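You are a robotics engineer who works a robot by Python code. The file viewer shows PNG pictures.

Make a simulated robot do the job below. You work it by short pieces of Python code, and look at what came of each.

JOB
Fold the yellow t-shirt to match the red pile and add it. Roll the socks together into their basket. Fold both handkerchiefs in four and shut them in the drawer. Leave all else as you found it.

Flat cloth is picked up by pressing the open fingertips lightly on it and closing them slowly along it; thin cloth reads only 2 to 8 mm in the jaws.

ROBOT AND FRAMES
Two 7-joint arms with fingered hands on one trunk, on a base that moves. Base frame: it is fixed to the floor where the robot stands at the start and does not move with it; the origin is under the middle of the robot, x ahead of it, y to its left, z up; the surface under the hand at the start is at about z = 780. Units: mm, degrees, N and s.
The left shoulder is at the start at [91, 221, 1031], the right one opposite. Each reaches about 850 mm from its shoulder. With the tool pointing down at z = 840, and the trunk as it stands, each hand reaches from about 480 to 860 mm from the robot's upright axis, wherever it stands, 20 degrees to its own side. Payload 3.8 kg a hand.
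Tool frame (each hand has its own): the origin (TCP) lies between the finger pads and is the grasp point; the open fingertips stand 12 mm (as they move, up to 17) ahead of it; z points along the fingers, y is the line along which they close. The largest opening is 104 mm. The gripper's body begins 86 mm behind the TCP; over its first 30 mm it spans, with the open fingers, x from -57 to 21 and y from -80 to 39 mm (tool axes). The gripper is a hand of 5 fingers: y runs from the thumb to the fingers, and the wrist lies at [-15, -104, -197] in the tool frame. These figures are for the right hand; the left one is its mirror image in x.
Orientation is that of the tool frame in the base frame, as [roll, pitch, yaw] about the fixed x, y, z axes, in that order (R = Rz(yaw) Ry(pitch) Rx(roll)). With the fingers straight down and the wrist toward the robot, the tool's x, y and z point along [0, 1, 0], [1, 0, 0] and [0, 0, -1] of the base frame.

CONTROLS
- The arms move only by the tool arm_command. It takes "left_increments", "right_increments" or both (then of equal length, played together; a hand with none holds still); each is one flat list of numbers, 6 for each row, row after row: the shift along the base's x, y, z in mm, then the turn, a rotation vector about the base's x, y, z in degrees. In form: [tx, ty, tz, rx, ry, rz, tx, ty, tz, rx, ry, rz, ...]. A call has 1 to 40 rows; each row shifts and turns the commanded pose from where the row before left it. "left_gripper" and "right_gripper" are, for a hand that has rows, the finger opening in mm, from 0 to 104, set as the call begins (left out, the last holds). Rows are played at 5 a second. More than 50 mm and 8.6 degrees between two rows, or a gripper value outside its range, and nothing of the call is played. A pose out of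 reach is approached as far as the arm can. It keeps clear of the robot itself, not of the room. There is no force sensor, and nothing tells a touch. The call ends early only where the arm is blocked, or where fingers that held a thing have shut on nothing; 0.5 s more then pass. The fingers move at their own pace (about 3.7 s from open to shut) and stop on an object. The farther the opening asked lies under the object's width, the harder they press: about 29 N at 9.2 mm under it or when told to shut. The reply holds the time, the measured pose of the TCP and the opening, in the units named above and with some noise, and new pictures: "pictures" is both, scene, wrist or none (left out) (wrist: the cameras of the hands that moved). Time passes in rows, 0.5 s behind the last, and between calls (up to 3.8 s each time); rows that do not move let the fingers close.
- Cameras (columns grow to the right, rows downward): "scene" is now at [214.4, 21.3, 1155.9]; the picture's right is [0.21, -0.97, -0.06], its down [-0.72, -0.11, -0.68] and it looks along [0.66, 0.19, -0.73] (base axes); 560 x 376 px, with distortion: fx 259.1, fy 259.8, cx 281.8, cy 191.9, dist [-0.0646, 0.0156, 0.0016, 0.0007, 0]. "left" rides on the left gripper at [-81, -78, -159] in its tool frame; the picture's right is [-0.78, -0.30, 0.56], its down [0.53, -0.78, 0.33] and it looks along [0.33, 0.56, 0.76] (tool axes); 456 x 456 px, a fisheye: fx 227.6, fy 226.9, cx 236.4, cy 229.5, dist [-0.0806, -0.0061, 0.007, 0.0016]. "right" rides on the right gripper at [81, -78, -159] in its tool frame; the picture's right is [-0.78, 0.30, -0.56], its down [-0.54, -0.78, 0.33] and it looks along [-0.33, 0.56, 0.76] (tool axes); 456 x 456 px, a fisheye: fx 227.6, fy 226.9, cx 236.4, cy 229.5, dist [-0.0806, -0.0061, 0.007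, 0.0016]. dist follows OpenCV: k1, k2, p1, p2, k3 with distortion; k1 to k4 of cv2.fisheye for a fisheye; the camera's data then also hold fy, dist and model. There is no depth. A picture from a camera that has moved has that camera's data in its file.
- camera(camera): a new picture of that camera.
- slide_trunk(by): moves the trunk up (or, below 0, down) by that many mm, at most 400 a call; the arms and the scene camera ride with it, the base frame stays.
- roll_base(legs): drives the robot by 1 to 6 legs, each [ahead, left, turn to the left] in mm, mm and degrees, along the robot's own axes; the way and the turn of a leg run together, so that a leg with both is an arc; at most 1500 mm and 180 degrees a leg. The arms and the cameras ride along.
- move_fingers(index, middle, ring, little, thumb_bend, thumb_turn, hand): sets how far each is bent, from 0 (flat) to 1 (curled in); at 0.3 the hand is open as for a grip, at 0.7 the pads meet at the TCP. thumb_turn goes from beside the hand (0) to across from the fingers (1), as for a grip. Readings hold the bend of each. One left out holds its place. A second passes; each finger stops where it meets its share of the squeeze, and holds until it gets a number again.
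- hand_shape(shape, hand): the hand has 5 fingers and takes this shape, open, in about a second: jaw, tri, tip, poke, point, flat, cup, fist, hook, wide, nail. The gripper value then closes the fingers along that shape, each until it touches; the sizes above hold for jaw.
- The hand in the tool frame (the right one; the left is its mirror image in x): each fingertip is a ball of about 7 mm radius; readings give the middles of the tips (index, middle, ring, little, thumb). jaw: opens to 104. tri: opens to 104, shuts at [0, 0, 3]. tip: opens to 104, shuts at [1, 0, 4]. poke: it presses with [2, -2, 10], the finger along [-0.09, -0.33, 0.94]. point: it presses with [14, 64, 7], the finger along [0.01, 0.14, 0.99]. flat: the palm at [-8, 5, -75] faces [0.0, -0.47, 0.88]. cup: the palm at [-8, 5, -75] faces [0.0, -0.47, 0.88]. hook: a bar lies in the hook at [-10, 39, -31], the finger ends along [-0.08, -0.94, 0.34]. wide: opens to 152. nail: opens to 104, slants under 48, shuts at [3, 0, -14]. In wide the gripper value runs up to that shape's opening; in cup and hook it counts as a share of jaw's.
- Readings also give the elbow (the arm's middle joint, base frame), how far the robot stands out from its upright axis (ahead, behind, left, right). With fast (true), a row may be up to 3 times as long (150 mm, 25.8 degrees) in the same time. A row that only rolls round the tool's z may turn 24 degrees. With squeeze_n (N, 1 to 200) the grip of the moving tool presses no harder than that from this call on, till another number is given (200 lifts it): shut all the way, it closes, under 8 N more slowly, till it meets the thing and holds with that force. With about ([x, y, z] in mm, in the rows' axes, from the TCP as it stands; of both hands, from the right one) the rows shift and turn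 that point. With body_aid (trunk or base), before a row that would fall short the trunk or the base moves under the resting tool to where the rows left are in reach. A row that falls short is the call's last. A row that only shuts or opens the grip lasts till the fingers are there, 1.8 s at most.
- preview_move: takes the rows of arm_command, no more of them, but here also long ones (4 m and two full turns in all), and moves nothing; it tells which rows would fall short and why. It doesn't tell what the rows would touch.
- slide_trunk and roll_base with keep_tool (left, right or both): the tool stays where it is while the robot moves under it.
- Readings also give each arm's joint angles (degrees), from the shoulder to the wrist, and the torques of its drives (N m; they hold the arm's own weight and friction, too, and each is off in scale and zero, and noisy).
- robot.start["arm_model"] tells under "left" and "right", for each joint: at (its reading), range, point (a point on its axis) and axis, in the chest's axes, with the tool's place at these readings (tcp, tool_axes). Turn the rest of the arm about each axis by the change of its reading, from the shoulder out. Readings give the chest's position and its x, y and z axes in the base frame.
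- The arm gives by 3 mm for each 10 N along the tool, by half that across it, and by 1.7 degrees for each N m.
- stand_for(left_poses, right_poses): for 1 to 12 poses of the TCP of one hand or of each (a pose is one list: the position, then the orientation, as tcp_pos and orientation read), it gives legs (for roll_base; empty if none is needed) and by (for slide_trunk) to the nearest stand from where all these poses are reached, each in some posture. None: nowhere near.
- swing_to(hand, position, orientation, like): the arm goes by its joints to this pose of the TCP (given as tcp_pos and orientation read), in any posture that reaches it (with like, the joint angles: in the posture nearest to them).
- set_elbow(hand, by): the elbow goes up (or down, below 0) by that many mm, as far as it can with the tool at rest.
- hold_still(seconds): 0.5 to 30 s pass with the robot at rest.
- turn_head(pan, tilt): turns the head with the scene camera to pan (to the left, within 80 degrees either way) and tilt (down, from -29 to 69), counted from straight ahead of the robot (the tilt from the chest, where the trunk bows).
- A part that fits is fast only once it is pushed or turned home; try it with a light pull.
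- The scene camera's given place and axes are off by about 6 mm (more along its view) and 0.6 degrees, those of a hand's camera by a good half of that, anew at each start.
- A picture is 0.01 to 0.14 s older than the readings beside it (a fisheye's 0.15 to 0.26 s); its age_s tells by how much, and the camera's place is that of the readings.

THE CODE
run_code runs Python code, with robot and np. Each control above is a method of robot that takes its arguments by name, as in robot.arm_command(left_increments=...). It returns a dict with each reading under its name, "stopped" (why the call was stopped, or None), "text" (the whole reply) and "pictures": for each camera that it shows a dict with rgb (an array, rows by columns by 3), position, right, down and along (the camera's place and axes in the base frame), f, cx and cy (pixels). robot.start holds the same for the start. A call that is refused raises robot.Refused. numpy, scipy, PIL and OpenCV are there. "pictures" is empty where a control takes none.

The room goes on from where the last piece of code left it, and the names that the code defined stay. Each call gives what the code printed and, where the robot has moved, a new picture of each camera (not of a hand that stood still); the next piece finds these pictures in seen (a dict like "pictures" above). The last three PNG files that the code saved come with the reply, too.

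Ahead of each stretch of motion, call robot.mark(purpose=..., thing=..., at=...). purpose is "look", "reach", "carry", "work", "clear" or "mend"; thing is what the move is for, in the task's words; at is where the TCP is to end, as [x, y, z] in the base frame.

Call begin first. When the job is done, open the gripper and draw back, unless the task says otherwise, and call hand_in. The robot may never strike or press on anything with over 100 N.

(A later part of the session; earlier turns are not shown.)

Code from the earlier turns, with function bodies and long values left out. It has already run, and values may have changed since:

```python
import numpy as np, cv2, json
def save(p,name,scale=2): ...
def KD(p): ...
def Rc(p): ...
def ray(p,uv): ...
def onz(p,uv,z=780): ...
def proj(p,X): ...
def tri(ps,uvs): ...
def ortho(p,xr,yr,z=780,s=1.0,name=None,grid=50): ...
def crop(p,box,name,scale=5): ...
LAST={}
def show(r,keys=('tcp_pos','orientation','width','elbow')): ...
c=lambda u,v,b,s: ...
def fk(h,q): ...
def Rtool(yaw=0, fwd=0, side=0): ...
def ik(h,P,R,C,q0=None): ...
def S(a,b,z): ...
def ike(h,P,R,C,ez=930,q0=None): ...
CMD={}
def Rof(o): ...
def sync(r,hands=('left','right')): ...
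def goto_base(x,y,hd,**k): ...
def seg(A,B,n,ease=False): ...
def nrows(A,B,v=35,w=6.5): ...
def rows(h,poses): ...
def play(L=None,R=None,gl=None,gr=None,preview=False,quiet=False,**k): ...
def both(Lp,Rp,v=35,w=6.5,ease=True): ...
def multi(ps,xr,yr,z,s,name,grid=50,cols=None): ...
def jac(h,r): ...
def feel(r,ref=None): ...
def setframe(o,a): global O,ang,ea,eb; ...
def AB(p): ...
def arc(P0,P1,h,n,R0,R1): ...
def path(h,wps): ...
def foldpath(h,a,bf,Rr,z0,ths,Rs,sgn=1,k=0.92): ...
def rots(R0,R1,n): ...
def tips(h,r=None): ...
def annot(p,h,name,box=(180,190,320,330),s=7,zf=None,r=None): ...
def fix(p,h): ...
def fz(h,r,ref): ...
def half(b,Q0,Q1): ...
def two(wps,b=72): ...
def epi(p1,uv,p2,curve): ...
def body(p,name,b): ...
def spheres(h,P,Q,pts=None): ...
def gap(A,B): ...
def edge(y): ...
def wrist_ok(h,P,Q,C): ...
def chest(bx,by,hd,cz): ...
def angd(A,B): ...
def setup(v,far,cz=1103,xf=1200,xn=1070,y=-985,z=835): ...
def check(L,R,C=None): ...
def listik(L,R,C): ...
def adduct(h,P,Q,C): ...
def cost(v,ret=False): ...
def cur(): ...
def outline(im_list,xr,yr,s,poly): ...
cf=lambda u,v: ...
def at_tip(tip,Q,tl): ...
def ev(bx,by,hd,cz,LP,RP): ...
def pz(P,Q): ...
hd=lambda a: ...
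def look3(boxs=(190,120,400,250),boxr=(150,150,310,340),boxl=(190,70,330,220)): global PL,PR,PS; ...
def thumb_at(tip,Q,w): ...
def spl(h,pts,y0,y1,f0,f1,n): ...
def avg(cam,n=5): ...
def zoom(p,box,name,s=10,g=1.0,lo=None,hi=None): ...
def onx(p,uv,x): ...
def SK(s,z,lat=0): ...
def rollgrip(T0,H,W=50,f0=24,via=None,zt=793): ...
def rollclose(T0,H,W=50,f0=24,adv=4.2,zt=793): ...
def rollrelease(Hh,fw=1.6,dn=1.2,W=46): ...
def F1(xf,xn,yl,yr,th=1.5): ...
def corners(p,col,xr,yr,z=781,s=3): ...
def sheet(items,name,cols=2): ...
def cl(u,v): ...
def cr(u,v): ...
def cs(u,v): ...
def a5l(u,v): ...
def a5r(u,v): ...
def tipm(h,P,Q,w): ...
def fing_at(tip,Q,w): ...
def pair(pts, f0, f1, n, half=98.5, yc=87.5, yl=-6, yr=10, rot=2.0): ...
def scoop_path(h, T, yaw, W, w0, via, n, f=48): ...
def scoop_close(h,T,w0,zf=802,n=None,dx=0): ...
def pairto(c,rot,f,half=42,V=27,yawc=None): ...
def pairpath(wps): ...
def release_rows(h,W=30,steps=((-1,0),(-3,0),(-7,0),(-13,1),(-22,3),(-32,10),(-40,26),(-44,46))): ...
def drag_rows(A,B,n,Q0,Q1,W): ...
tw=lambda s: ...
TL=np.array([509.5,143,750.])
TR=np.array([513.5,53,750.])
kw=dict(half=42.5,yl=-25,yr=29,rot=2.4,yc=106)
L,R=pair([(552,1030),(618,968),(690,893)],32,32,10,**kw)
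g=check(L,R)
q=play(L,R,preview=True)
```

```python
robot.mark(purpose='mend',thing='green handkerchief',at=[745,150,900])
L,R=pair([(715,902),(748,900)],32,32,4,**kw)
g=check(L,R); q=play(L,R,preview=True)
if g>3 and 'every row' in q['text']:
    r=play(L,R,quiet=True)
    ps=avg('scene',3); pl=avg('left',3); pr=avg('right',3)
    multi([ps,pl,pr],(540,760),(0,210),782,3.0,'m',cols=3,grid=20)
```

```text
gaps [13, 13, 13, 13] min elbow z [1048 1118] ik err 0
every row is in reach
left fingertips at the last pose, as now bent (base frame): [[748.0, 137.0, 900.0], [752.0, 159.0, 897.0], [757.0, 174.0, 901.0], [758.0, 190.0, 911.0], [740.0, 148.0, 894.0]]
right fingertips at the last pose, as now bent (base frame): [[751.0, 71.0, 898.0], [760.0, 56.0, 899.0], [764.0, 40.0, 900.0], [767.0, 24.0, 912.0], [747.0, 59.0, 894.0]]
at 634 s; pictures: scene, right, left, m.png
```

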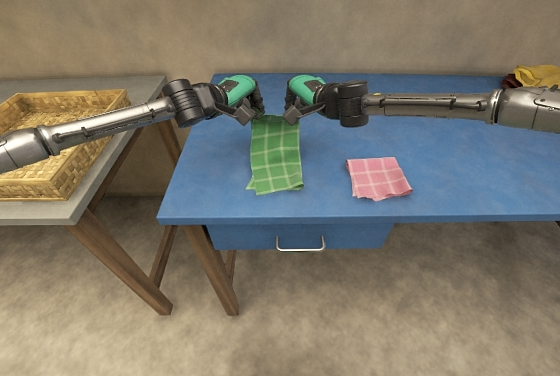

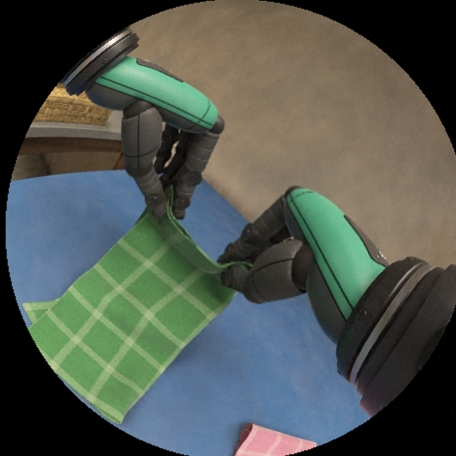

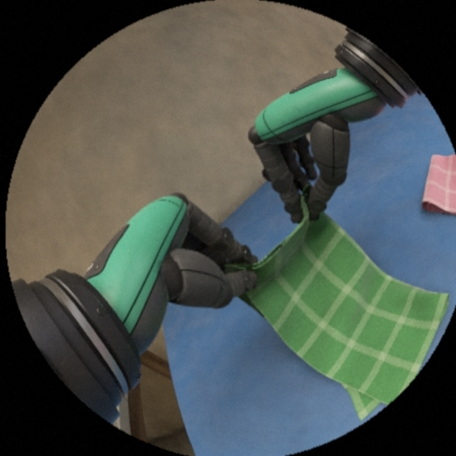

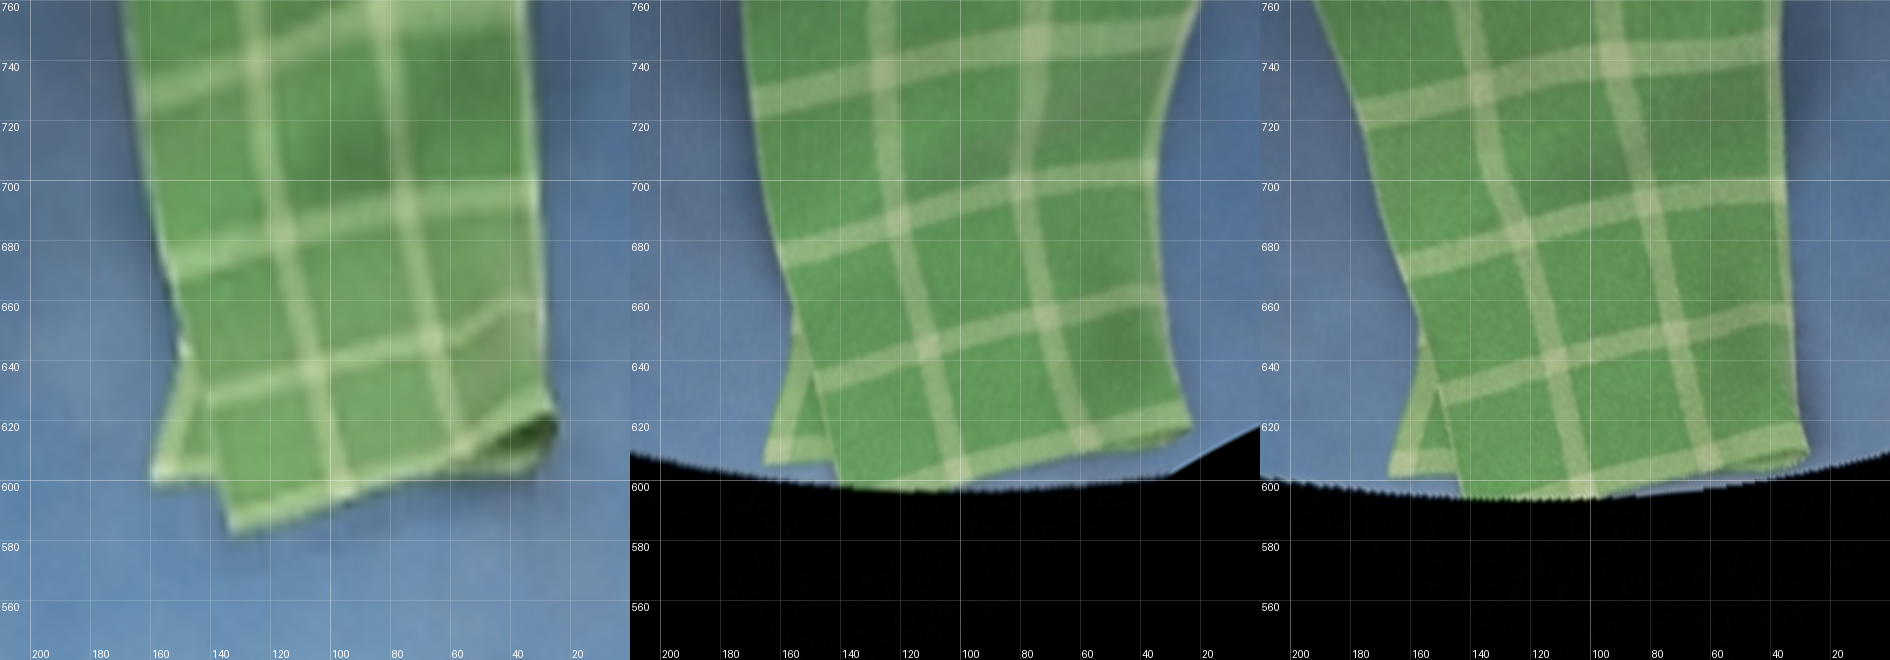

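```python
robot.mark(purpose='work',thing='green handkerchief',at=[690,143,836])
wp=[(pairto((764,107,875),3,35,42.5),1),(pairto((768,107,850),4,38,42.5),1),(pairto((748,105,838),5,40,42.5),1),(pairto((690,101,836),6,40,42.5),3)]
L,R=pairpath(wp)
g=check(L,R); q=play(L,R,preview=True)
if g>3 and 'every row' in q['text']:
    r=play(L,R,quiet=True)
    ps=avg('scene',3); pl=avg('left',3); pr=avg('right',3)
    multi([ps,pl,pr],(540,760),(0,210),782,3.0,'m',cols=3,grid=20)
```

```text
gaps [17, 21, 24, 24, 24, 24] min elbow z [ 941 1005] ik err 0
every row is in reach
left fingertips at the last pose, as now bent (base frame): [[688.0, 132.0, 837.0], [691.0, 154.0, 833.0], [694.0, 169.0, 837.0], [693.0, 186.0, 846.0], [681.0, 142.0, 829.0]]
right fingertips at the last pose, as now bent (base frame): [[695.0, 66.0, 835.0], [705.0, 52.0, 835.0], [711.0, 36.0, 836.0], [713.0, 20.0, 847.0], [692.0, 55.0, 829.0]]
at 636 s; pictures: scene, right, left, m.png
```

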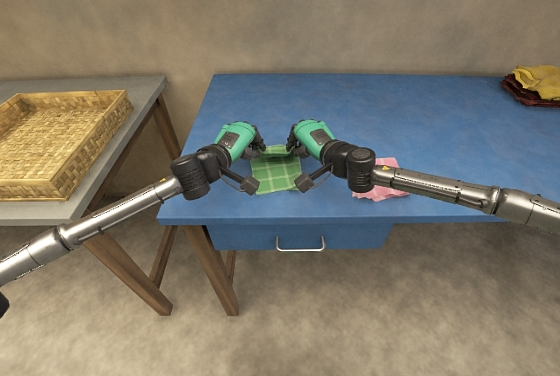

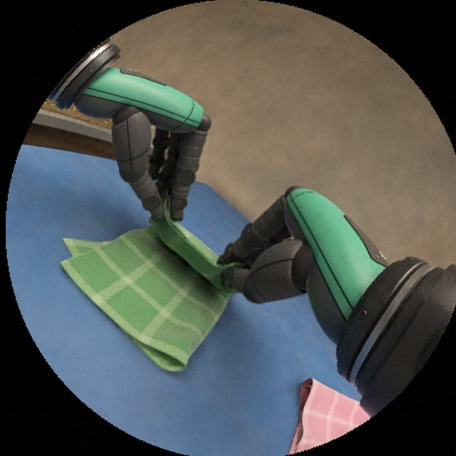

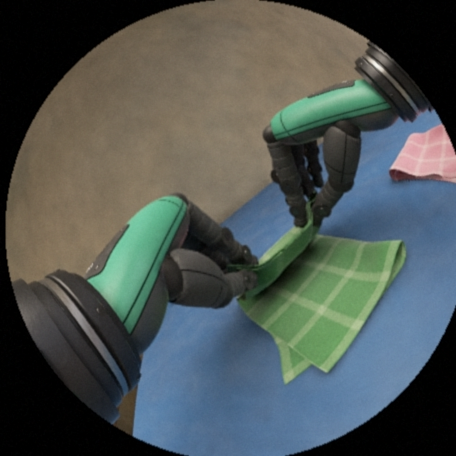

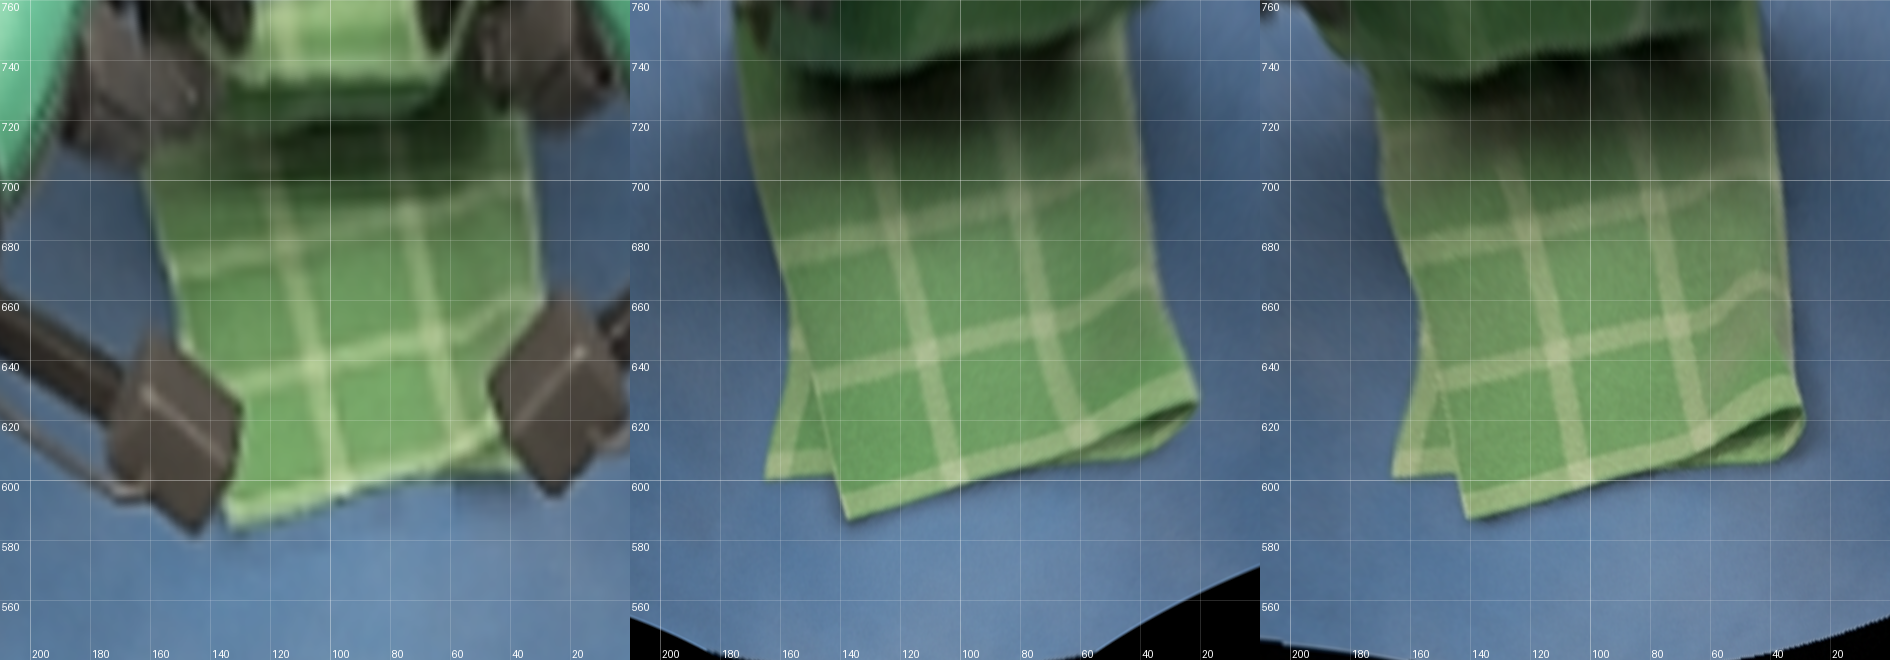

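```python
robot.mark(purpose='work',thing='green handkerchief',at=[614,135,809])
a,b=pairto((619,93,812),7,40,42.5); a=(a[0]+[0,0,-3],a[1]); b=(b[0]+[0,0,2],b[1])
L,R=pairpath([(pairto((645,96,828),7,40,42.5),2),((a,b),2)])
g=check(L,R); q=play(L,R,preview=True)
if g>3 and 'every row' in q['text']:
    r=play(L,R,quiet=True)
    ps=avg('scene',3); pl=avg('left',3); pr=avg('right',3)
    sheet([(pl,(210,170,380,340),5),(pr,(90,170,260,340),5)],'z3'); multi([ps,pl,pr],(540,760),(0,210),782,3.0,'m',cols=3,grid=20)
```

```text
gaps [24, 24, 24, 24] min elbow z [921 994] ik err 0
every row is in reach
left fingertips at the last pose, as now bent (base frame): [[617.0, 124.0, 810.0], [619.0, 147.0, 806.0], [622.0, 161.0, 810.0], [621.0, 178.0, 819.0], [609.0, 134.0, 802.0]]
right fingertips at the last pose, as now bent (base frame): [[625.0, 58.0, 813.0], [635.0, 45.0, 813.0], [641.0, 28.0, 814.0], [644.0, 12.0, 825.0], [622.0, 47.0, 807.0]]
at 638 s; pictures: scene, right, left, z3.png, m.png
```

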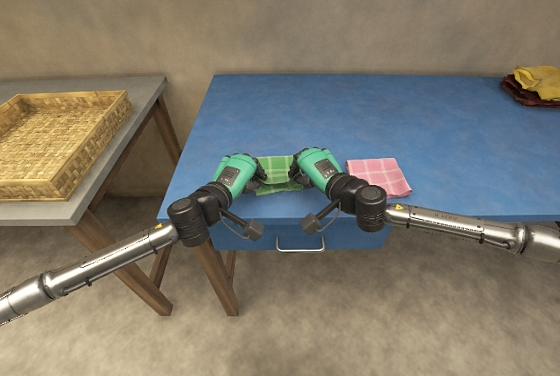

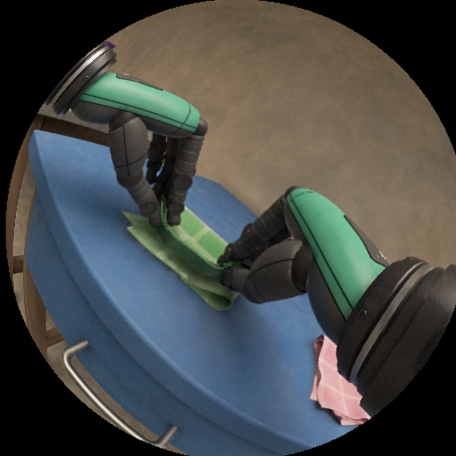

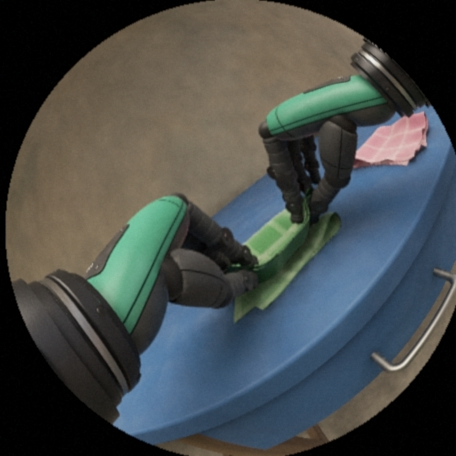

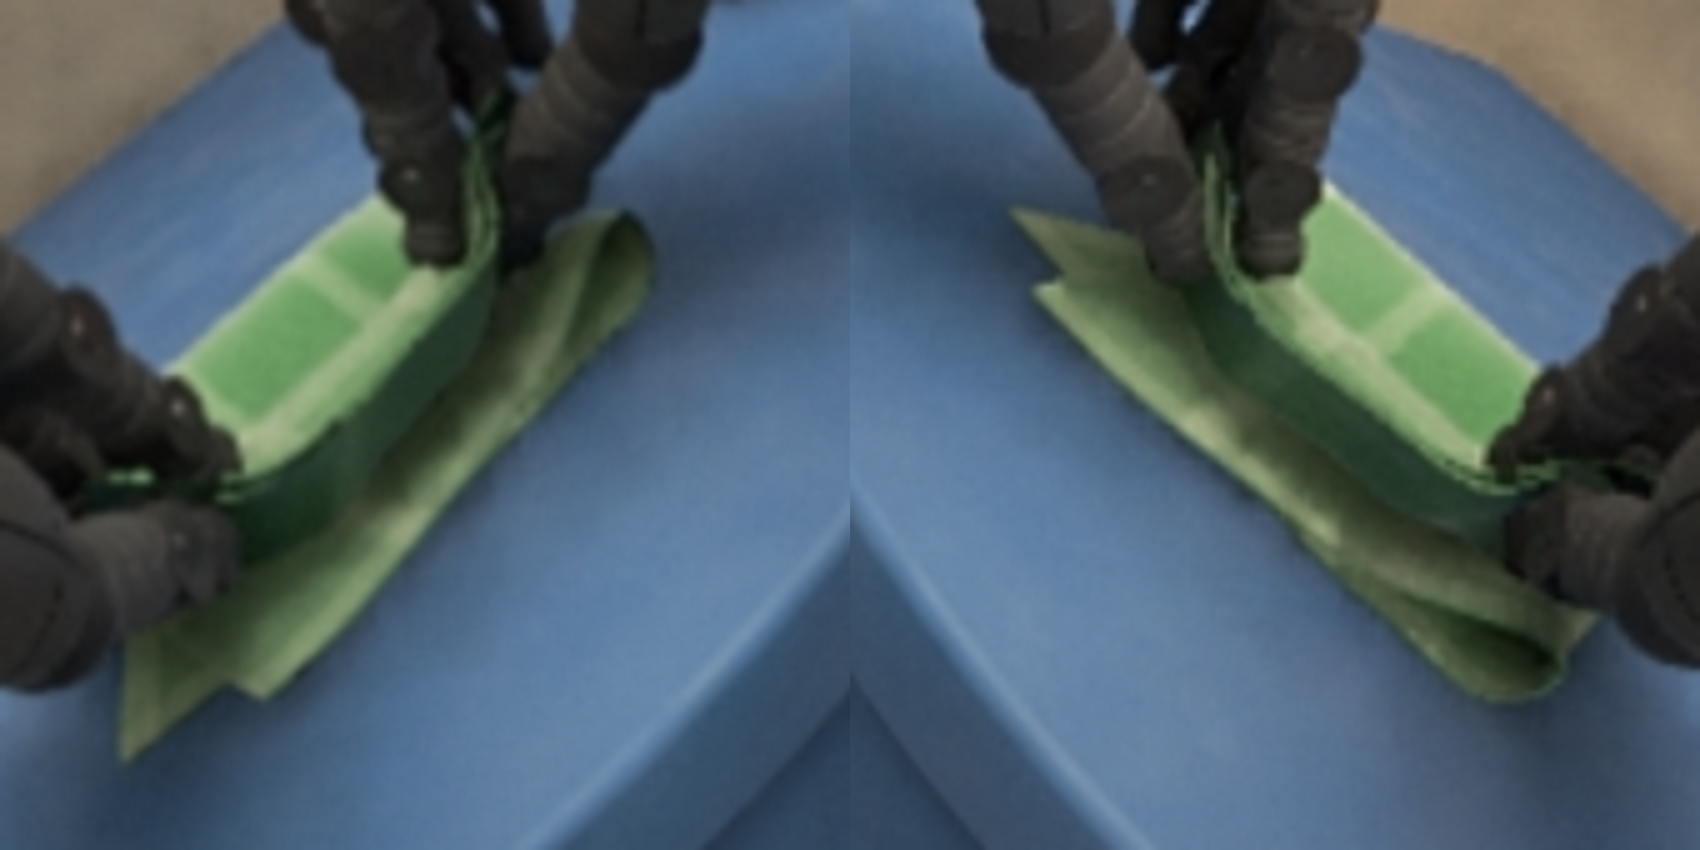

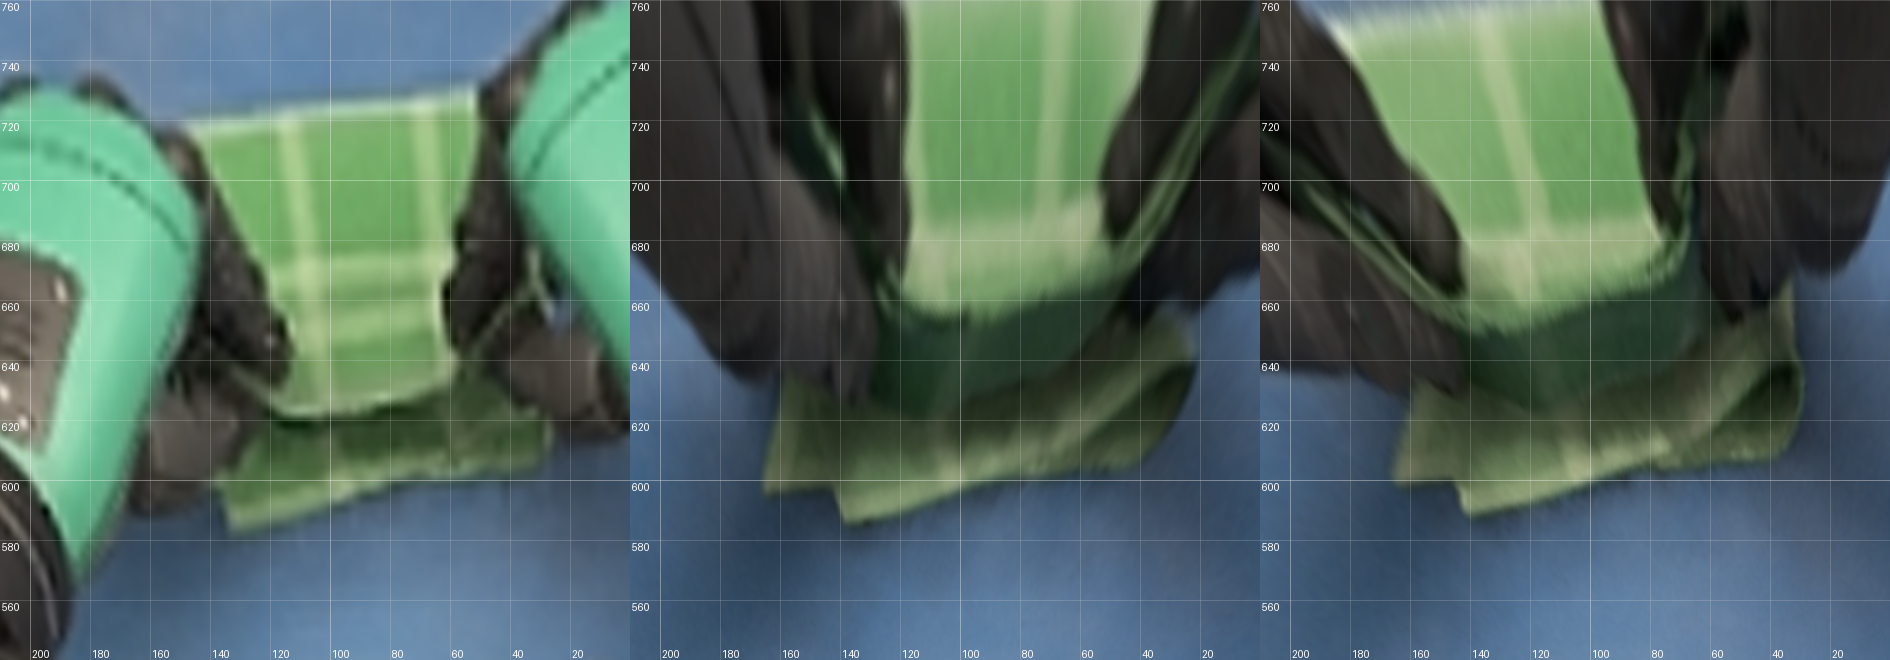

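```python
d=22*hd(7)+[0,0,3]
L=seg(CMD['left'],(CMD['left'][0]+d,CMD['left'][1]),3); R=seg(CMD['right'],(CMD['right'][0]+d,CMD['right'][1]),3)
r=play(L,R,quiet=True)
ps=avg('scene',3); pl=avg('left',3); pr=avg('right',3)
sheet([(pl,(210,170,380,340),5),(pr,(90,170,260,340),5)],'z3'); multi([ps],(560,780),(0,210),782,4.0,'m',cols=1,grid=20)
```

```text
at 639 s; pictures: scene, right, left, z3.png, m.png
```

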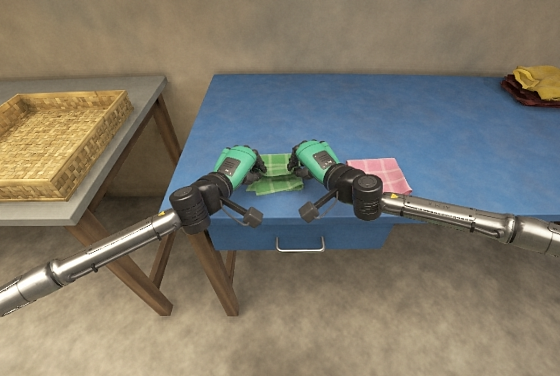

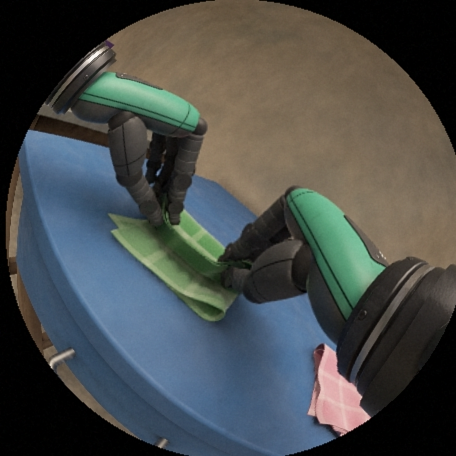

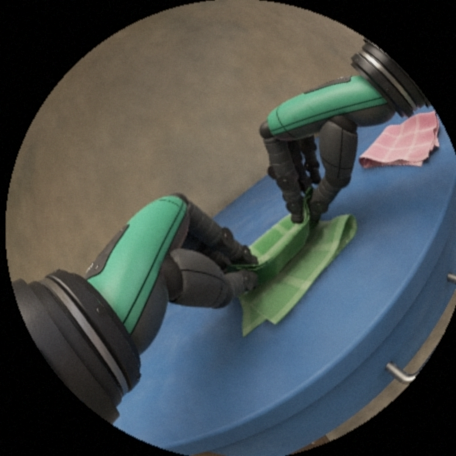

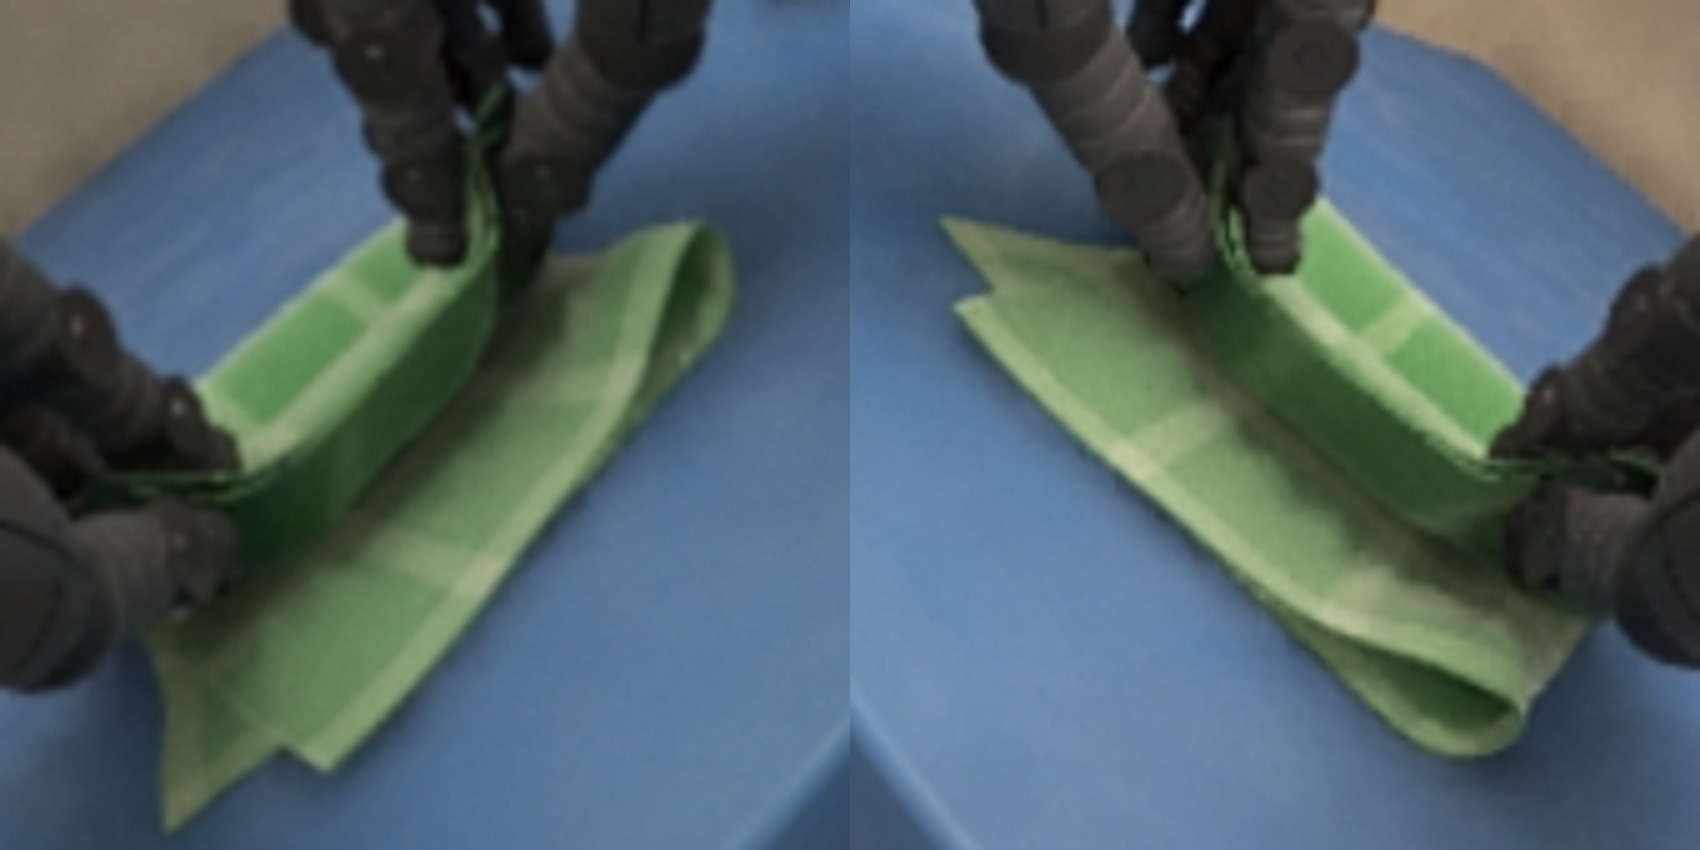

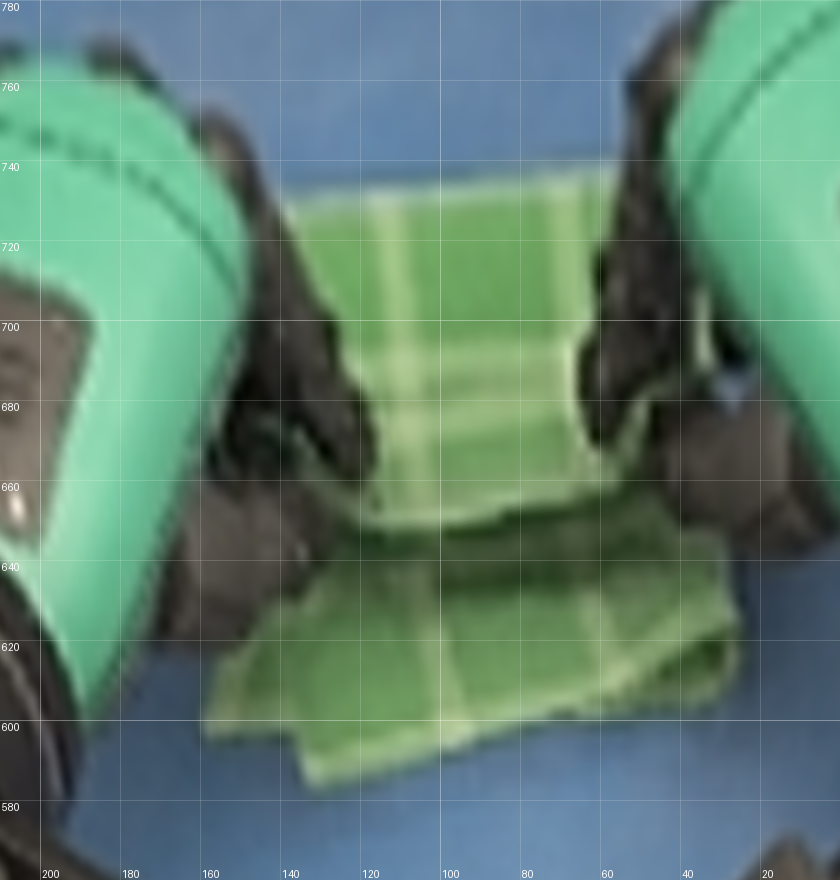

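```python
robot.mark(purpose='clear',thing='green handkerchief',at=[600,150,860])
d=-6*hd(7)+[0,0,-3]
r=play([(CMD['left'][0]+d,CMD['left'][1])],[(CMD['right'][0]+d,CMD['right'][1])],quiet=True)
st=((-3,0),(-7,0),(-12,0),(-19,1),(-28,3),(-38,10),(-46,26),(-50,46))
L=release_rows('left',steps=st); R=release_rows('right',steps=st)
if check(L,R)>3:
    r=play(L,R,gl=30,gr=30,quiet=True)
    ps=avg('scene',3); pl=avg('left',3); pr=avg('right',3)
    sheet([(pl,(210,170,380,340),5),(pr,(90,170,260,340),5)],'z3'); multi([ps],(560,780),(-250,210),786,3.0,'m',cols=1,grid=20)
```

```text
gaps [25, 26, 29, 33, 40, 48, 55, 58] min elbow z [922 993] ik err 0
at 641 s; pictures: scene, right, left, z3.png, m.png
```

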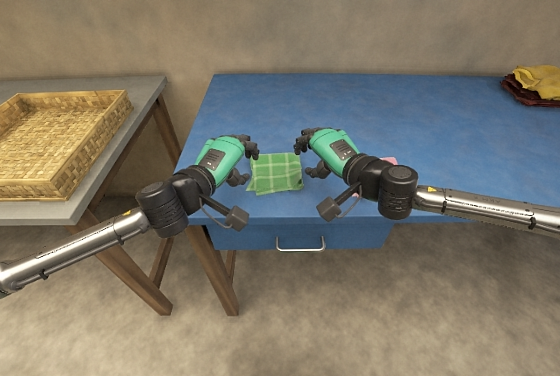

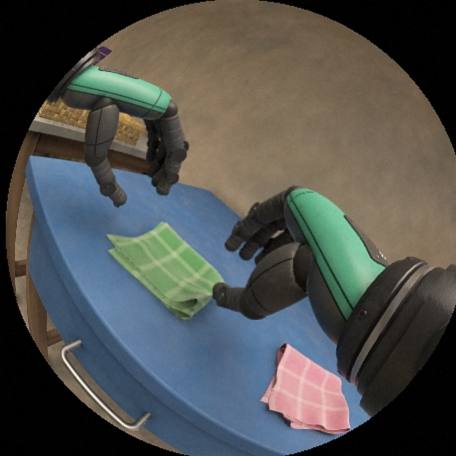

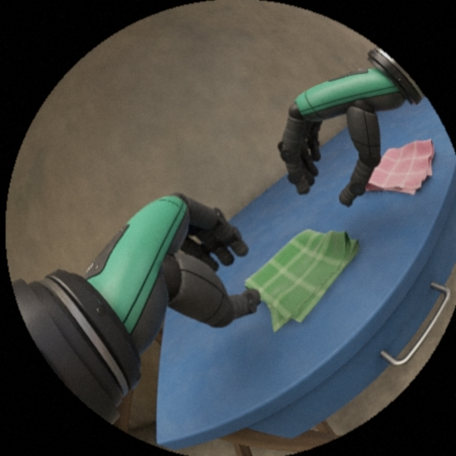

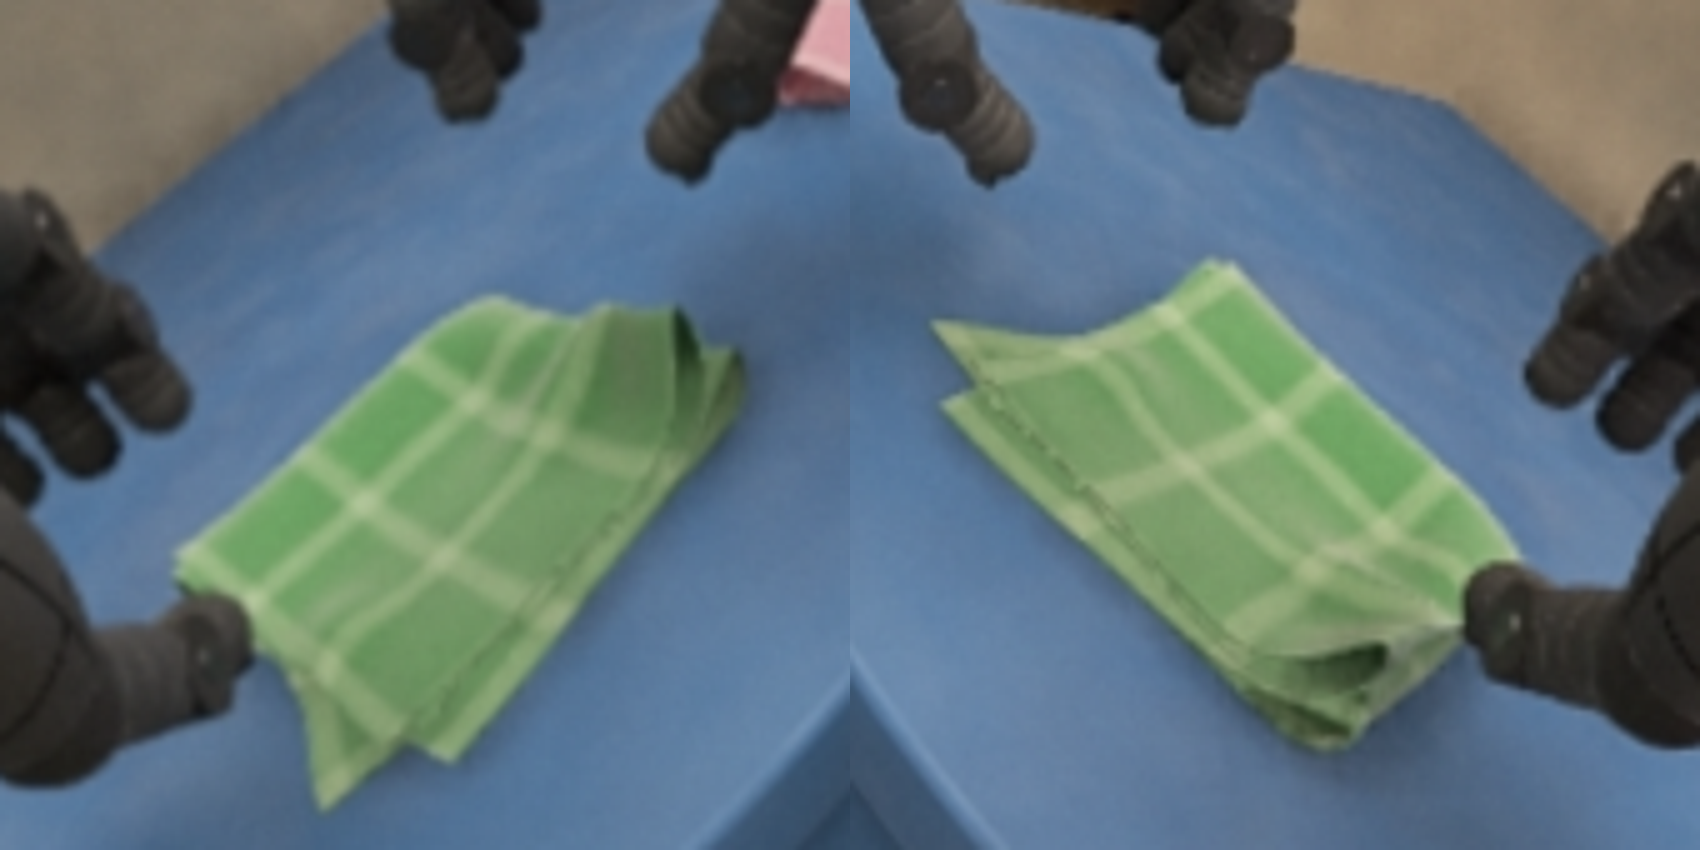

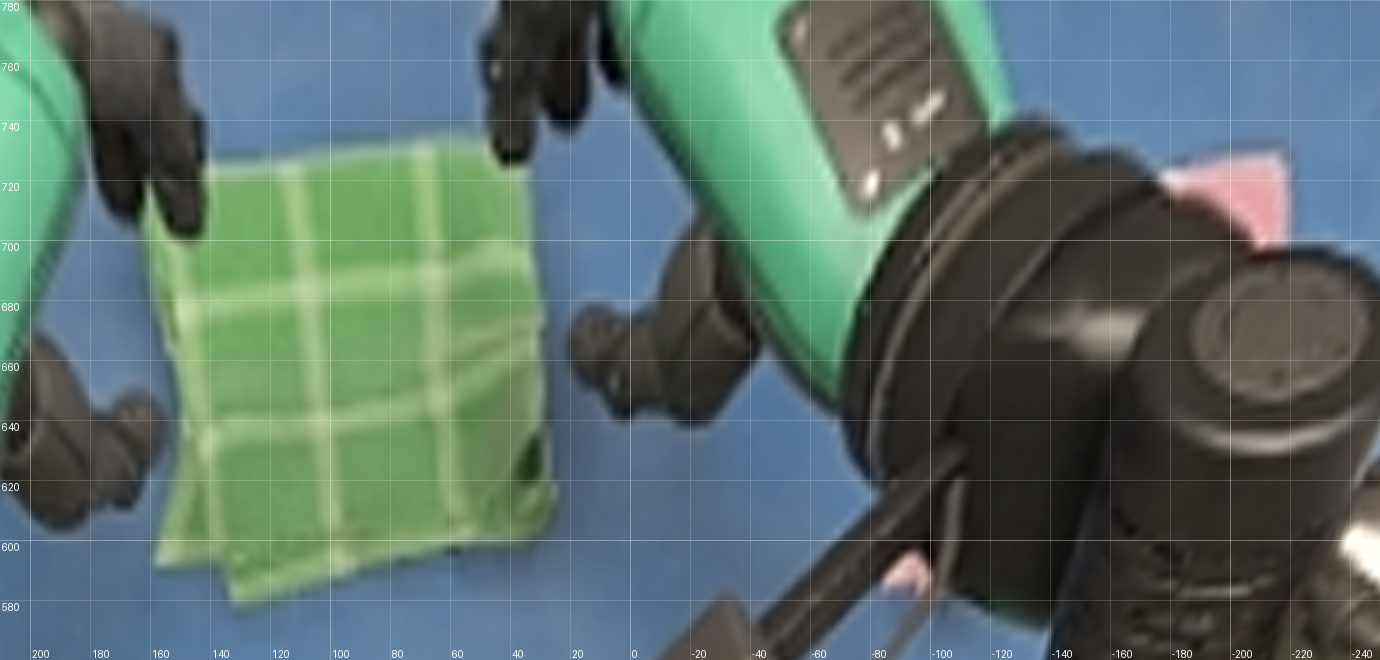

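```python
sheet([(pl,(370,270,456,380),8),(pr,(50,325,165,440),8)],'z3'); sheet([(ps,(200,215,400,265),7)],'z2',cols=1)
multi([pr,pl],(560,760),(-240,-40),788,4.0,'m',cols=2,grid=20)
```

```text
at 641 s; pictures: z3.png, z2.png, m.png
```

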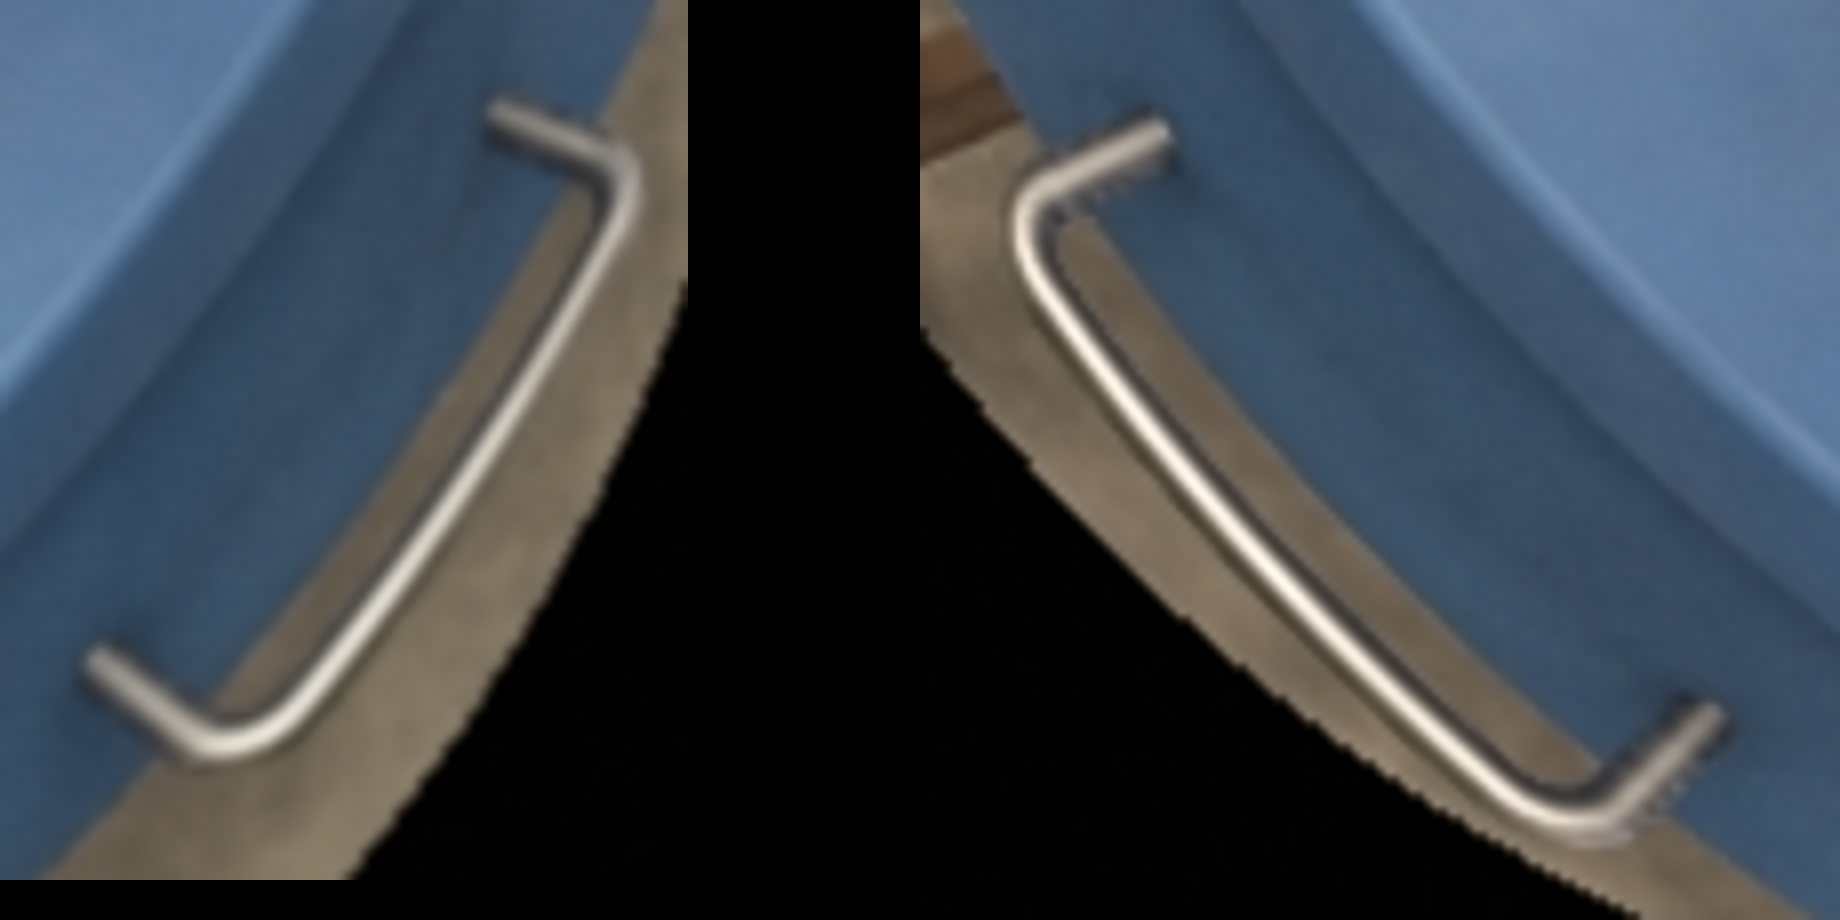

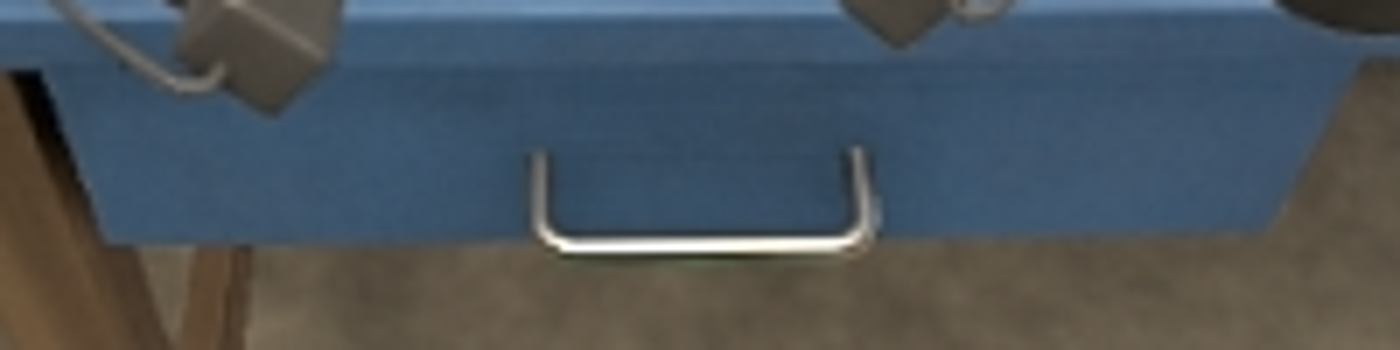

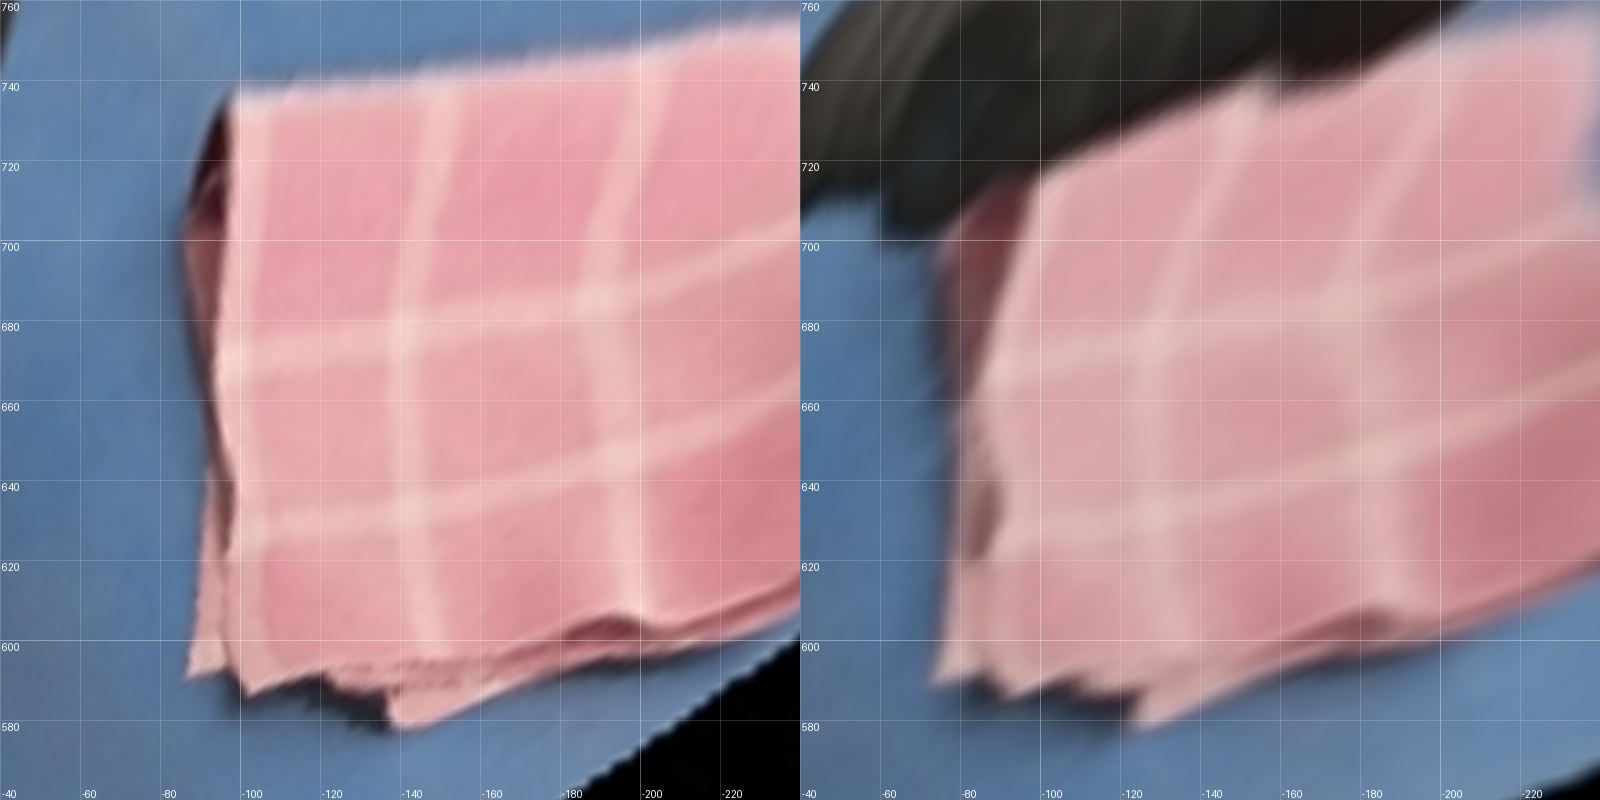

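```python
cl=lambda u,v:(370+u/8-.5,270+v/8-.5); cr=lambda u,v:(50+(u-920)/8-.5,325+v/8-.5); cs=lambda u,v:(200+u/7-.5,215+v/7-.5)
for k,uv in dict(postL=[cl(92,660),cr(1162,132),cs(538,152)],postR=[cl(497,112),cr(1715,715),cs(858,150)],barL=[cl(225,745),cr(1030,215),cs(550,238)],barR=[cl(622,180),cr(1580,822),cs(860,235)]).items():
    X,e=tri([pl,pr,ps],uv); print(k,X.round(1),e, tri([pl,pr],uv[:2])[0].round(1))
def onfront(p,uv,off=0):
    o=np.array(p['position']); d=onz(p,uv,700)[0]-o
    t=(529+off-0.0425*o[1]-o[0])/(d[0]+0.0425*d[1]); return (o+t*d).round(1)
for k,uv in dict(TL=cs(42,70),TR=cs(1362,58),BL=cs(105,243),BR=cs(1268,230),pL=cs(538,152),pR=cs(858,150)).items(): print(k,onfront(ps,uv),onfront(ps,uv,8))
print(LAST['robot x, y, heading'])
```

```text
postL [535.3  88.2 689.7] [3.2, 2.0, 3.8] [535.4  89.7 692. ]
postR [546.1 -27.3 679.8] [3.5, 2.1, 1.4] [545.7 -26.4 682.4]
barL [504.3  83.6 687.2] [3.8, 3.0, 5.2] [504.1  85.6 692.1]
barR [511.7 -26.1 680.3] [3.6, 2.4, 1.3] [511.5 -25.5 682.7]
TL [518.7 242.3 748.7] [526.5 246.7 737.4]
TR [ 536.6 -179.8  753.7] [ 544.9 -185.5  742.5]
BL [518.7 243.2 640.4] [526.5 247.6 626.5]
BR [ 536.6 -179.8  647.3] [ 544.9 -185.4  633.6]
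pL [525.4  84.3 701.3] [533.4  84.9 688.9]
pR [530.  -23.8 702. ] [538.1 -25.8 689.6]
[13.2, 49.2, 2.2]
at 641 s; pictures: none, as the robot has not moved
```

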